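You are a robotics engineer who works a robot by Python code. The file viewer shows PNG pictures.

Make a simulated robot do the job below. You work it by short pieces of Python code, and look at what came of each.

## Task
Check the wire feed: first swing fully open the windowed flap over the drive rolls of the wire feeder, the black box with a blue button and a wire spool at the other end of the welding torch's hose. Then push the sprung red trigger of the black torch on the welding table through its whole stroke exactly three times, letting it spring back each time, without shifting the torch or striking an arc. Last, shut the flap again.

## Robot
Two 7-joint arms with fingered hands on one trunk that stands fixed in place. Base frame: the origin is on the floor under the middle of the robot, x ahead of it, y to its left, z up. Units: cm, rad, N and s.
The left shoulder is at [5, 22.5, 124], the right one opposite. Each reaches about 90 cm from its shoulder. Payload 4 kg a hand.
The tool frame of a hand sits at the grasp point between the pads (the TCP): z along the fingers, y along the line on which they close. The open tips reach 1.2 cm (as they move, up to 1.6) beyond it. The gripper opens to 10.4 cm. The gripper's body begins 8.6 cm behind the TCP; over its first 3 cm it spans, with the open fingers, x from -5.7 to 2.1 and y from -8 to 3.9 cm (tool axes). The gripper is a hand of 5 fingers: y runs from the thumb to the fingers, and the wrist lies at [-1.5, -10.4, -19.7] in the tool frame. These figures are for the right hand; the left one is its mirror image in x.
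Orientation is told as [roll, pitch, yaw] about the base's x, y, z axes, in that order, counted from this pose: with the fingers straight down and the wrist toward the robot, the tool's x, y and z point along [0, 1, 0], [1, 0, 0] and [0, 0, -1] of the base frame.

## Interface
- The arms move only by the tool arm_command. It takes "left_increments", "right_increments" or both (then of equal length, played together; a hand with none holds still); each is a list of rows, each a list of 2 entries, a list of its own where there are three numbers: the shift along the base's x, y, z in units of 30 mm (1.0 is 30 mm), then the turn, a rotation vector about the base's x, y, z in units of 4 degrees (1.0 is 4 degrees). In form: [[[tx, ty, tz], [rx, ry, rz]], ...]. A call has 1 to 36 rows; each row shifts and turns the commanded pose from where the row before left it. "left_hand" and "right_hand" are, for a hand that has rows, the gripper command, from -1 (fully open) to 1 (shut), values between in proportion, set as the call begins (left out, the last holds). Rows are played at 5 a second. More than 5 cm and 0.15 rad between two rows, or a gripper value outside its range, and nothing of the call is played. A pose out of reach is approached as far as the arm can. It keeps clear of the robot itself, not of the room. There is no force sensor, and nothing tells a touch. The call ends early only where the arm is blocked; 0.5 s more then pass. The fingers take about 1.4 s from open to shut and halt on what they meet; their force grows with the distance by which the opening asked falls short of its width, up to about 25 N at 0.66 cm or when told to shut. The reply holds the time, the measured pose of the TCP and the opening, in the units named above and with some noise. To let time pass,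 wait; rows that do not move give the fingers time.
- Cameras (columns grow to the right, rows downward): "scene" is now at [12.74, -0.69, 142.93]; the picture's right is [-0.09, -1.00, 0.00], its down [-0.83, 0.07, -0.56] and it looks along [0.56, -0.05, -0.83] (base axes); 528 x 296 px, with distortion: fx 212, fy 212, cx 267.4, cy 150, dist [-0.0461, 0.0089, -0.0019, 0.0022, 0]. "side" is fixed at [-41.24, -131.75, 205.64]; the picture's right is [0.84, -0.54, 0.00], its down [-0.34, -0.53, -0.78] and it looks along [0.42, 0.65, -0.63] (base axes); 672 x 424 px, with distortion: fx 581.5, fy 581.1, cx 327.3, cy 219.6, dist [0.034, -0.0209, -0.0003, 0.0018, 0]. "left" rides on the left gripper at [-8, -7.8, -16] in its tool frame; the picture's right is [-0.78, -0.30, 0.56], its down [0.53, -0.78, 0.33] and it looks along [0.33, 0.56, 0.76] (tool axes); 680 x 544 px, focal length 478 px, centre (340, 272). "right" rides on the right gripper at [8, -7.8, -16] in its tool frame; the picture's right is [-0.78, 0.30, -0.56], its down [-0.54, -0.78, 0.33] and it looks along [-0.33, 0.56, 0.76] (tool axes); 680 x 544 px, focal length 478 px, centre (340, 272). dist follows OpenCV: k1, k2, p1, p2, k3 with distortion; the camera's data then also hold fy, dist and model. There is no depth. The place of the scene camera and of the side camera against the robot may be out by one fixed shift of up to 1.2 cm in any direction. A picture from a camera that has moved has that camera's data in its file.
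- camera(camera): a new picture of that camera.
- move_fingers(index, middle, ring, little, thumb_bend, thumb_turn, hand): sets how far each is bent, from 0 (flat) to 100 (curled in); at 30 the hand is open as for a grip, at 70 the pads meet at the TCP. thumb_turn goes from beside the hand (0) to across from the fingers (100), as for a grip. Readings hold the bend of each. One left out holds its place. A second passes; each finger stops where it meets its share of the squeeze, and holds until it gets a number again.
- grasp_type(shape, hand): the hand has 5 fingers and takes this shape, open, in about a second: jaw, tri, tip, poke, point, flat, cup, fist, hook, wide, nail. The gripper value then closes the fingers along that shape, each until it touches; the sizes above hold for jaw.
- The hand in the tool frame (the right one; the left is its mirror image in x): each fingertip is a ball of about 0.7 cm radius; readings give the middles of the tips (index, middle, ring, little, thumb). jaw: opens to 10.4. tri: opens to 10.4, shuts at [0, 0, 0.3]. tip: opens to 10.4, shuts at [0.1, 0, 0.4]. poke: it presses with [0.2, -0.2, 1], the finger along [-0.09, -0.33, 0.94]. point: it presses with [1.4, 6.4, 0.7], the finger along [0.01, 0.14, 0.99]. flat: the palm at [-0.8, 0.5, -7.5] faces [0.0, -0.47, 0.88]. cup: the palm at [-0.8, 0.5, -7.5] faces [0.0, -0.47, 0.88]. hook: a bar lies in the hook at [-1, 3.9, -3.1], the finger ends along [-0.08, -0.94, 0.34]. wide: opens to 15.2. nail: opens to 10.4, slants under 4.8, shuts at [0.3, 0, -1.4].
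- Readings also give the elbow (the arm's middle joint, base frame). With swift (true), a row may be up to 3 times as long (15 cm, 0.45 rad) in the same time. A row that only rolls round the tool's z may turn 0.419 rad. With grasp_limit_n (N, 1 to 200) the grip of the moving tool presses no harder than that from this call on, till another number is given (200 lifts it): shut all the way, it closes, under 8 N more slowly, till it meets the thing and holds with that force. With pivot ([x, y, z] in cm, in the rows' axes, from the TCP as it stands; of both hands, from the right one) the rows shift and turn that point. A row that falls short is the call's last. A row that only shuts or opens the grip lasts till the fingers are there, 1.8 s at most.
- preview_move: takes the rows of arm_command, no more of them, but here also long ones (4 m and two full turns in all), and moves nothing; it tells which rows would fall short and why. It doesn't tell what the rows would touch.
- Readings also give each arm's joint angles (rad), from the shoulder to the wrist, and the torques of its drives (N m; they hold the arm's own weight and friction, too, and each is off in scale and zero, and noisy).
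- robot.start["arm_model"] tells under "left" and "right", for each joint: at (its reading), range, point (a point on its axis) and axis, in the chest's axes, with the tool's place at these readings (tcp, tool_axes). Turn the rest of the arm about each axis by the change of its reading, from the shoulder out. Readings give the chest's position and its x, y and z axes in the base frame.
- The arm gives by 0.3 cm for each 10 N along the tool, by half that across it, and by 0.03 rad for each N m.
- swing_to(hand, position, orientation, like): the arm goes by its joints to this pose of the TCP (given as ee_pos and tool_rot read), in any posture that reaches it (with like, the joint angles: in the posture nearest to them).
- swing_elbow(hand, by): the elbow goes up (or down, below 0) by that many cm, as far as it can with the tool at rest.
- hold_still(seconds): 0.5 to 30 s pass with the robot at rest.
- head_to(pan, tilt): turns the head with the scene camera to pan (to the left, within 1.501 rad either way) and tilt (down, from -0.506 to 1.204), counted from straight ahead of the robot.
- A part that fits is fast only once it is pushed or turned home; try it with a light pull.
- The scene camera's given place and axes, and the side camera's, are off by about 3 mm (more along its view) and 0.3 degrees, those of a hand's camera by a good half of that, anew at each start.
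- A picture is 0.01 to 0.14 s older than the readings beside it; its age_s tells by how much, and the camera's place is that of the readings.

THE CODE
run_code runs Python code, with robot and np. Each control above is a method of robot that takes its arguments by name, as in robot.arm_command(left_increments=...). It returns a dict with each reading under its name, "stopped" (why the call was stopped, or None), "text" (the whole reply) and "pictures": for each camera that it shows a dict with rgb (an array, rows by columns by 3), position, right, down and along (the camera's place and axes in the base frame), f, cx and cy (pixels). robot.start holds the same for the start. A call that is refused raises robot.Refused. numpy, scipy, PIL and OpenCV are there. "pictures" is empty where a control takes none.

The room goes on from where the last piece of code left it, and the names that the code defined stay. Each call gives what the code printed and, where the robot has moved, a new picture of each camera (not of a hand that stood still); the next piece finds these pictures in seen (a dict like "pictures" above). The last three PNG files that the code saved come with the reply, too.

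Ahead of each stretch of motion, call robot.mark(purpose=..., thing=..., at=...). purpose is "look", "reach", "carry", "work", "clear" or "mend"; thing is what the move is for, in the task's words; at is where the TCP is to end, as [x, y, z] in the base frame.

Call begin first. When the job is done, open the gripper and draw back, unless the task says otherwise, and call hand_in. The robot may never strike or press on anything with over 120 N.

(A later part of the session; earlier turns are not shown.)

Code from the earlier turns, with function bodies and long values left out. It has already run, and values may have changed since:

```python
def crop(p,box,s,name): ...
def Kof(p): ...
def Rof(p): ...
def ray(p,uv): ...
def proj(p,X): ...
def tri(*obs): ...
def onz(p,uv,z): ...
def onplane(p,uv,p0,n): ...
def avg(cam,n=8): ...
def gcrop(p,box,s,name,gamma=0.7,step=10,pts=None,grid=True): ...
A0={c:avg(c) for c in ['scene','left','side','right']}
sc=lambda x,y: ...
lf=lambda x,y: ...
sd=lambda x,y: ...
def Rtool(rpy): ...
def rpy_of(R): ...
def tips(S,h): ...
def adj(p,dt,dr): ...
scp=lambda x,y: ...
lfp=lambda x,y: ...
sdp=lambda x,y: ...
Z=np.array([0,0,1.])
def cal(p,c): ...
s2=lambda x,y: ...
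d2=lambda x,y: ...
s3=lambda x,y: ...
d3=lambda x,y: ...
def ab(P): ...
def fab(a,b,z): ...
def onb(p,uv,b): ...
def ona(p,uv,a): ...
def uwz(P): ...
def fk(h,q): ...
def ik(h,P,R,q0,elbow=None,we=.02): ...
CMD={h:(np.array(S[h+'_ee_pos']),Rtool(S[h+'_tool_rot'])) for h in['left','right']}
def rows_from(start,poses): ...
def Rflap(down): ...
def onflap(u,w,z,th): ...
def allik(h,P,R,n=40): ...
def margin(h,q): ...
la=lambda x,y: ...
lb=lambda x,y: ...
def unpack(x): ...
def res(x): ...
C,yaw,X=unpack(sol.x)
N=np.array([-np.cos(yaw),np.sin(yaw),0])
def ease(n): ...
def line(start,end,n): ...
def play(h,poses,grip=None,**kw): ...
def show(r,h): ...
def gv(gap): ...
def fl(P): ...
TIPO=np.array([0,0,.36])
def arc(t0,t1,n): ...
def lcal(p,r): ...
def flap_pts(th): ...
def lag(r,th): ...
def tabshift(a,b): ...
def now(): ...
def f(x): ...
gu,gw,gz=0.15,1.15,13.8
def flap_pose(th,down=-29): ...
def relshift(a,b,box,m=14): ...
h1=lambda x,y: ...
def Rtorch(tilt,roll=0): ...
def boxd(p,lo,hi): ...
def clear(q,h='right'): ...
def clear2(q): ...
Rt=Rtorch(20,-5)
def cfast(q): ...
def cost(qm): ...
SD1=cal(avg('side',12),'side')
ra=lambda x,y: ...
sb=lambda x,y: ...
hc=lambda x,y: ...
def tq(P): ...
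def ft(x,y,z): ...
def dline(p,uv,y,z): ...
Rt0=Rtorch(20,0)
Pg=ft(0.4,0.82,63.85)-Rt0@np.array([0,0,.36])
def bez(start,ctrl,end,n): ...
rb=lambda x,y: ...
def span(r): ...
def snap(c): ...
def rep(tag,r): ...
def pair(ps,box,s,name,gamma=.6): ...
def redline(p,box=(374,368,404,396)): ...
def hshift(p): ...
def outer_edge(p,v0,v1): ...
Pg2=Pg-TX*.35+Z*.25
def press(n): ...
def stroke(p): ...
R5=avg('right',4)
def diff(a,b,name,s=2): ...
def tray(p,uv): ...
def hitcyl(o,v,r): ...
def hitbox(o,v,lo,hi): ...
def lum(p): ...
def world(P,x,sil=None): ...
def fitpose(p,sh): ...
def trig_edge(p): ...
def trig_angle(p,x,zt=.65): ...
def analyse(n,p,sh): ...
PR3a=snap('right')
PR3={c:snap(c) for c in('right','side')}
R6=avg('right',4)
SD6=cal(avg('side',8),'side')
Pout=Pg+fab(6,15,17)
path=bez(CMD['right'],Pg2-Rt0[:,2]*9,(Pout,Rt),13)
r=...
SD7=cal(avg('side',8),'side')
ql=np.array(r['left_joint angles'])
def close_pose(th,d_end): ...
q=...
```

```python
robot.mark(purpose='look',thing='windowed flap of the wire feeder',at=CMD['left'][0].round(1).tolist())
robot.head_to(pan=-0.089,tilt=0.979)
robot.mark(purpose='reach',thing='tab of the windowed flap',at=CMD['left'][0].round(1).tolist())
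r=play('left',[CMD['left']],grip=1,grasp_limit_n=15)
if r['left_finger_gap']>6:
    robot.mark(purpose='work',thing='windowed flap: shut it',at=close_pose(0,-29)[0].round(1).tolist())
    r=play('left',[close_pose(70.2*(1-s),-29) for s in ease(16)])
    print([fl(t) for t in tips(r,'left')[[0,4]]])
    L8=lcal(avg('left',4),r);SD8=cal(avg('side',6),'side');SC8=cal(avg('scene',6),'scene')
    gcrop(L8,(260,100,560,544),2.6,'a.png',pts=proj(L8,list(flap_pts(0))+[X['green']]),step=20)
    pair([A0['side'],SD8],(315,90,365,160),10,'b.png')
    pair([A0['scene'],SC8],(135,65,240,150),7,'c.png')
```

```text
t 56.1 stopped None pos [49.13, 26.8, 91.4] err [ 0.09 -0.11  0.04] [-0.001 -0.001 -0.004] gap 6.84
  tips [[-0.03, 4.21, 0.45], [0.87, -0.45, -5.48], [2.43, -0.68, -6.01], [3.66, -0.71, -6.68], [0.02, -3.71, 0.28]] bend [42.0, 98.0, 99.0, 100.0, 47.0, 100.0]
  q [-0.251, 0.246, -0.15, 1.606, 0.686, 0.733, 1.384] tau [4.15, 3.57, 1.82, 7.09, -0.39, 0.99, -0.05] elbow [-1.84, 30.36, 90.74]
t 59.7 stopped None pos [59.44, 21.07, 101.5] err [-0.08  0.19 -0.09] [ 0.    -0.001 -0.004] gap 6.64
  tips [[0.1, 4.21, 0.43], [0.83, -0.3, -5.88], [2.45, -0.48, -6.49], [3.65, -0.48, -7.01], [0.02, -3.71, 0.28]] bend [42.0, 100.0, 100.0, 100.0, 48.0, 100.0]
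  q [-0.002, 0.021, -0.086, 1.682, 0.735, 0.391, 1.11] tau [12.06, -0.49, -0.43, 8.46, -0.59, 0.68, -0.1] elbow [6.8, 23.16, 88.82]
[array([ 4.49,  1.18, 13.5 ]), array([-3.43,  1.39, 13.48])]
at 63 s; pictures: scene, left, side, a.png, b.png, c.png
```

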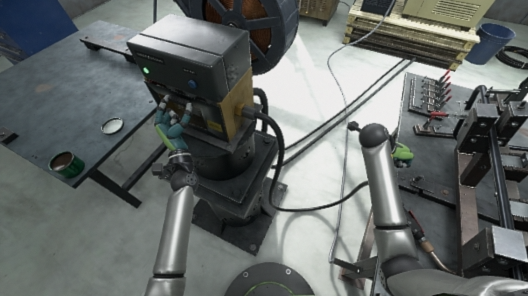

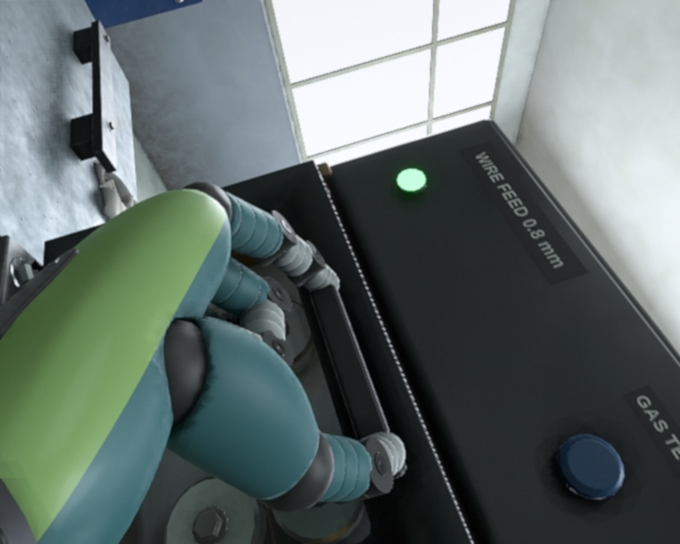

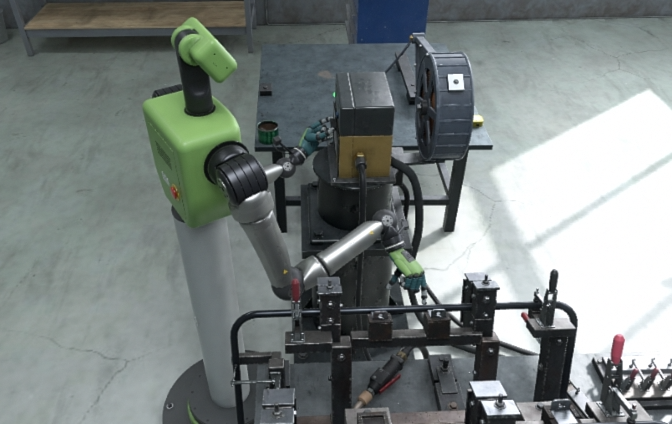

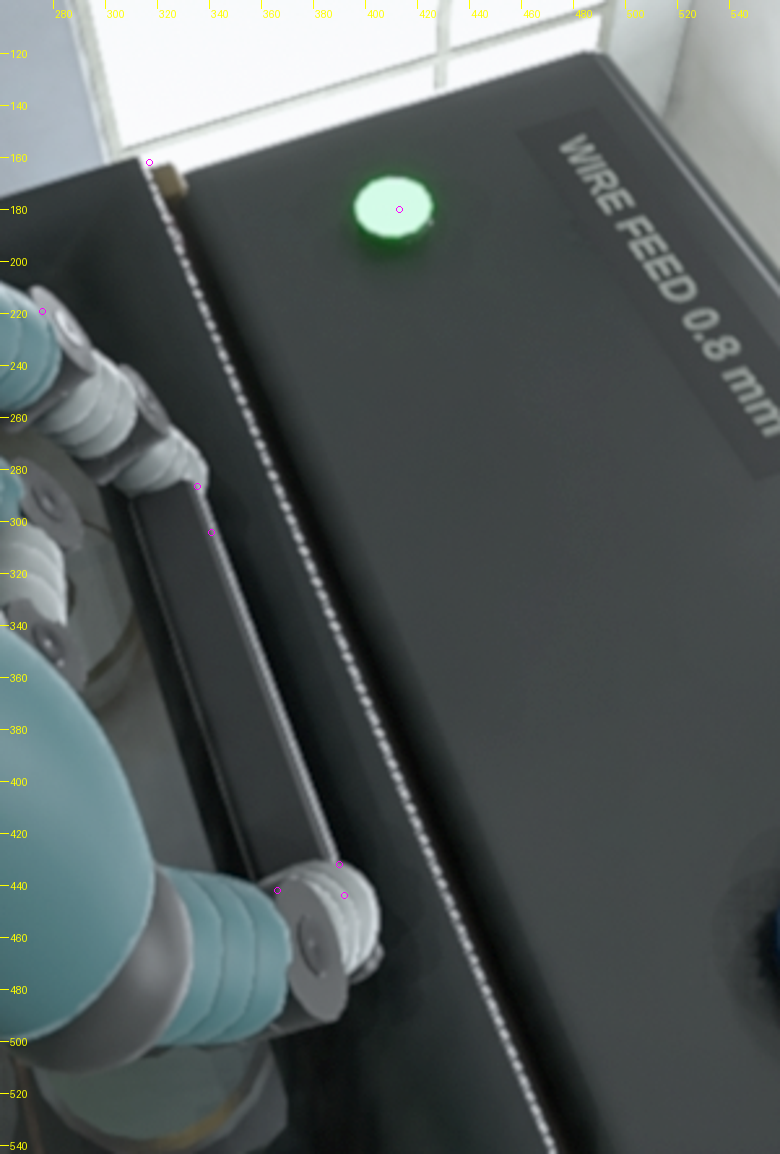

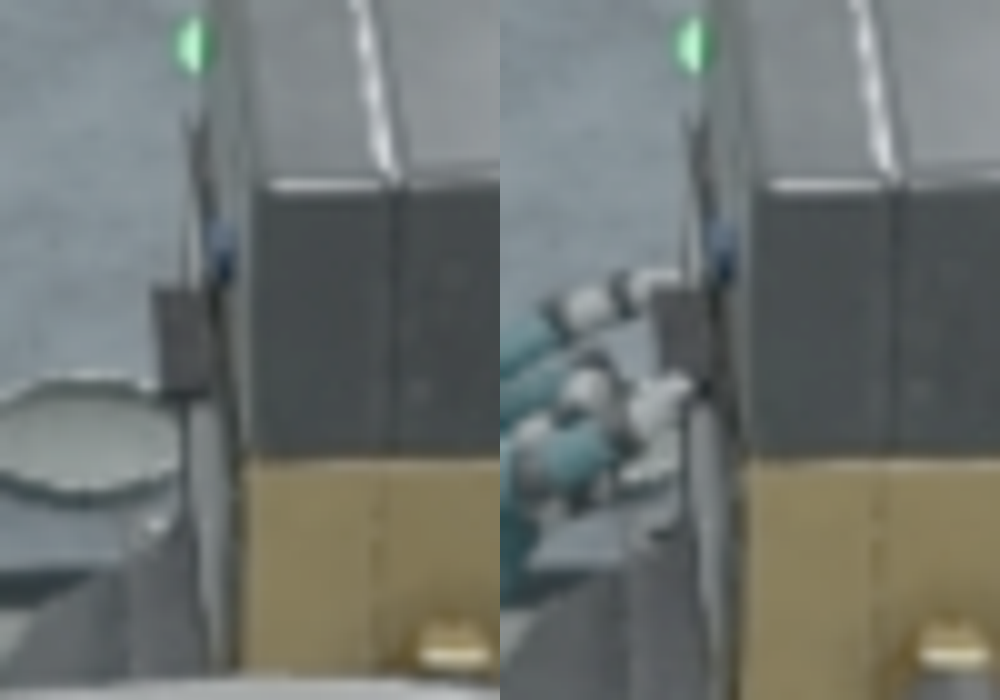

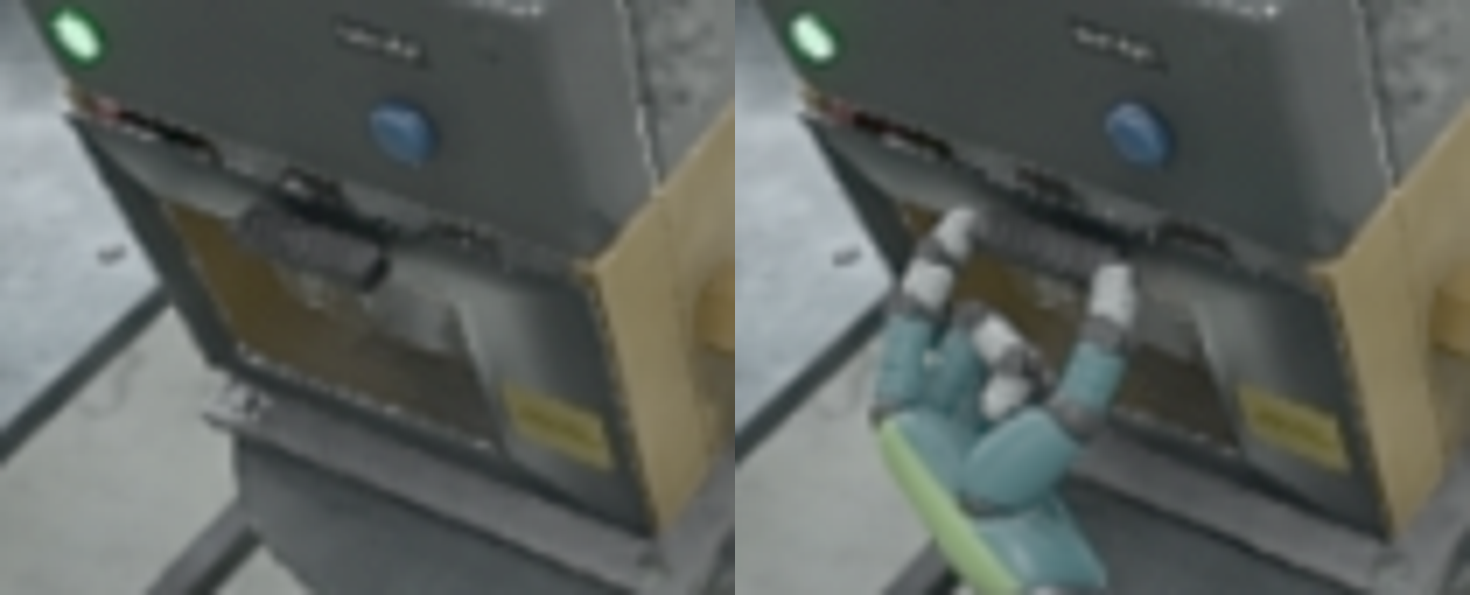

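```python
Pb=CMD['left'][0]+N*12-Z*2
path=[CMD['left']]*3+line(CMD['left'],(Pb,CMD['left'][1]),8)
pv=robot.preview_move(left_increments=rows_from(CMD['left'],path));print(pv['text'])
robot.mark(purpose='clear',thing='windowed flap of the wire feeder',at=Pb.round(1).tolist())
r=play('left',path,grip=-1)
SD9=cal(avg('side',8),'side');SC9=cal(avg('scene',8),'scene')
print('tab vs start',relshift(A0['side'],SD9,(327,112,338,134),3),'housing',relshift(A0['side'],SD9,(340,100,360,140),3))
print('torch',redline(SD9),relshift(SD1,SD9,(367,371,380,382),4))
pair([A0['side'],SD9],(315,90,365,160),10,'b.png')
pair([A0['scene'],SC9],(135,65,240,150),7,'c.png')
diff(A0['side'],SD9,'a.png',1.4)
```

```text
every row is in reach
left fingertips at the last pose, as now bent (base frame): [[51.6, 30.3, 99.7], [44.9, 29.0, 95.9], [45.1, 28.8, 94.2], [45.1, 28.7, 92.9], [47.5, 23.5, 99.7]]
t 72.4 stopped None pos [49.15, 26.92, 99.71] err [0.03 0.05 0.12] [ 0.002 -0.002 -0.005] gap 9.47
  tips [[-0.06, 5.6, 0.37], [0.8, -0.34, -4.64], [2.51, -0.7, -5.45], [3.56, -0.81, -6.15], [-0.04, -5.86, 0.1]] bend [31.0, 93.0, 95.0, 96.0, 35.0, 97.0]
  q [-0.3, 0.176, -0.03, 1.887, 0.723, 0.471, 1.274] tau [4.4, 3.16, 1.36, 7.4, -0.38, 1.04, -0.02] elbow [-3.54, 28.49, 90.38]
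tab vs start (-0.05, -0.02, 1.0) housing (0.05, -0.03, 1.0)
torch (np.float64(10.6), np.float64(2.38), np.float64(3.59)) (1.16, 0.59, 0.98)
at 76 s; pictures: scene, left, side, b.png, c.png, a.png
```

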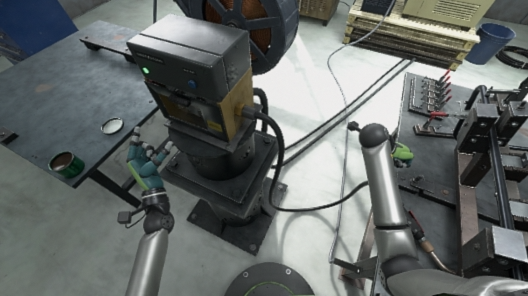

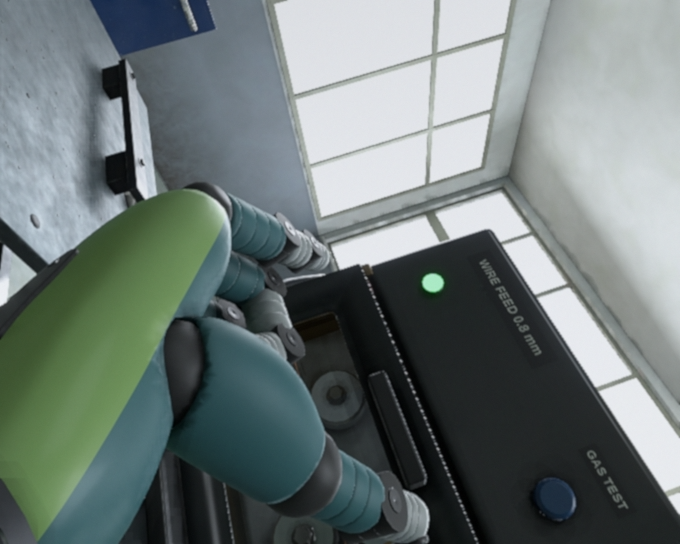

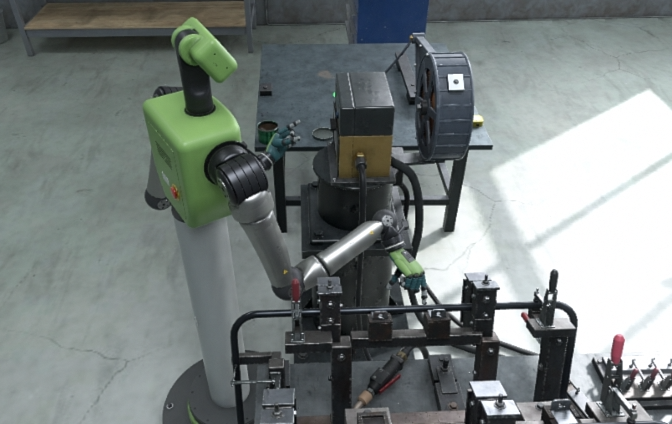

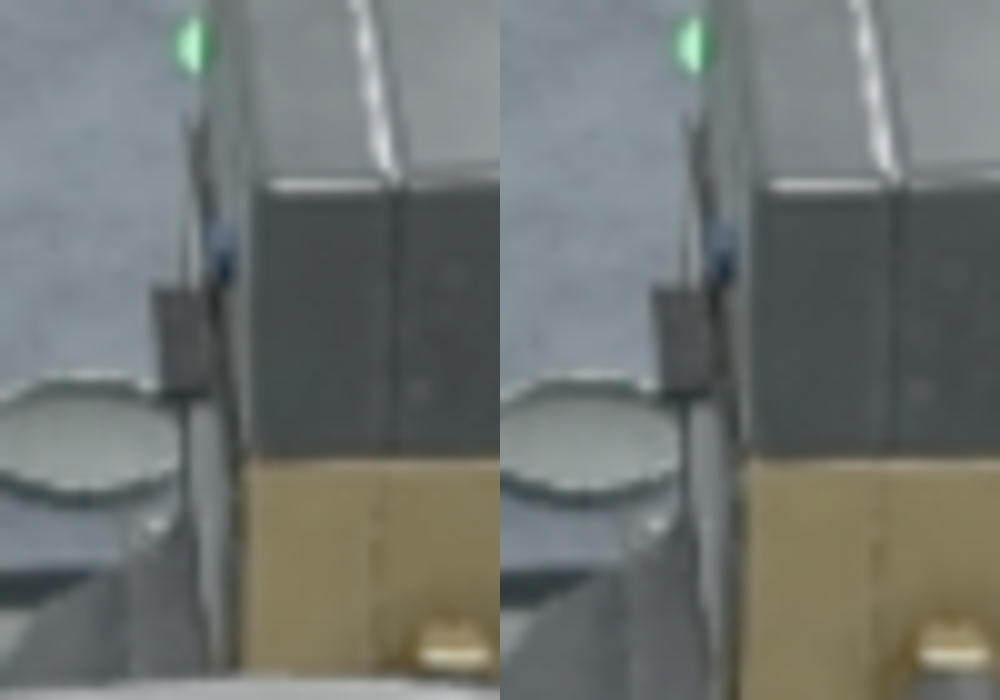

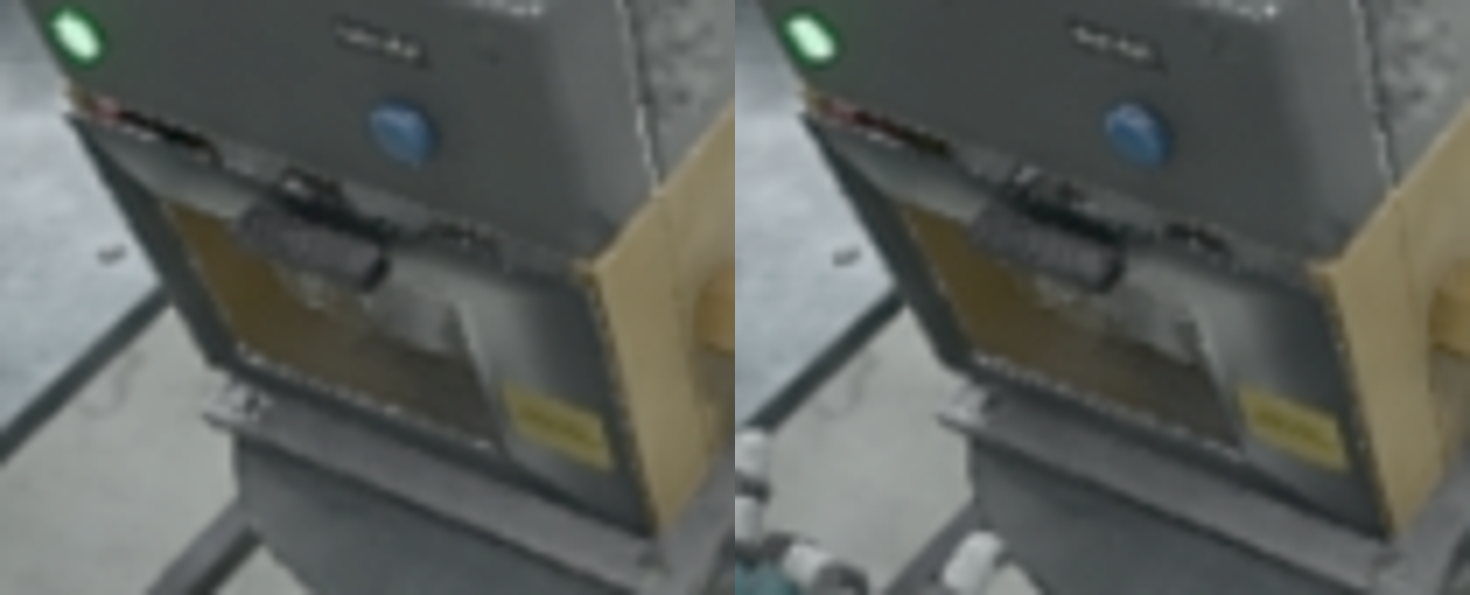

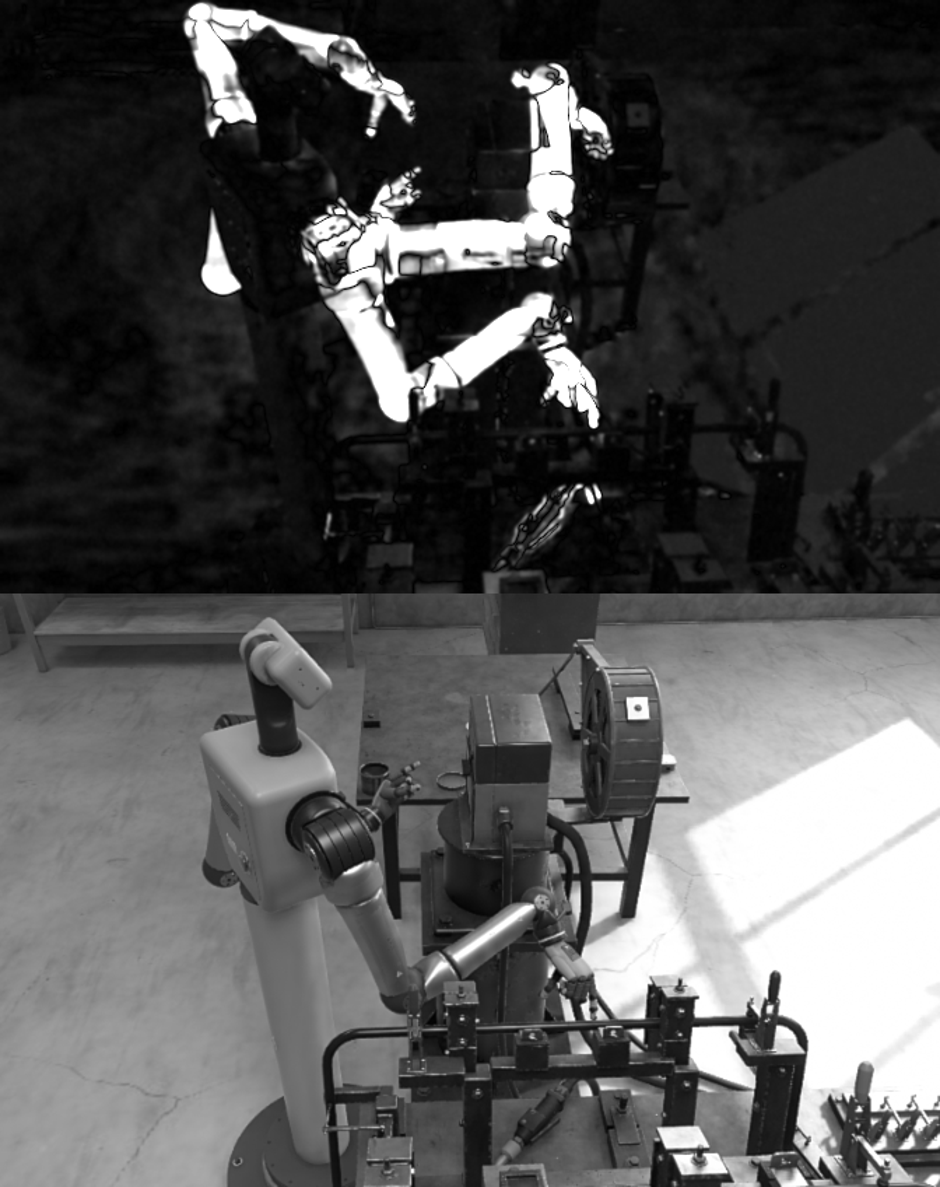

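Request:
hand_in()

```text
Handed in.
```

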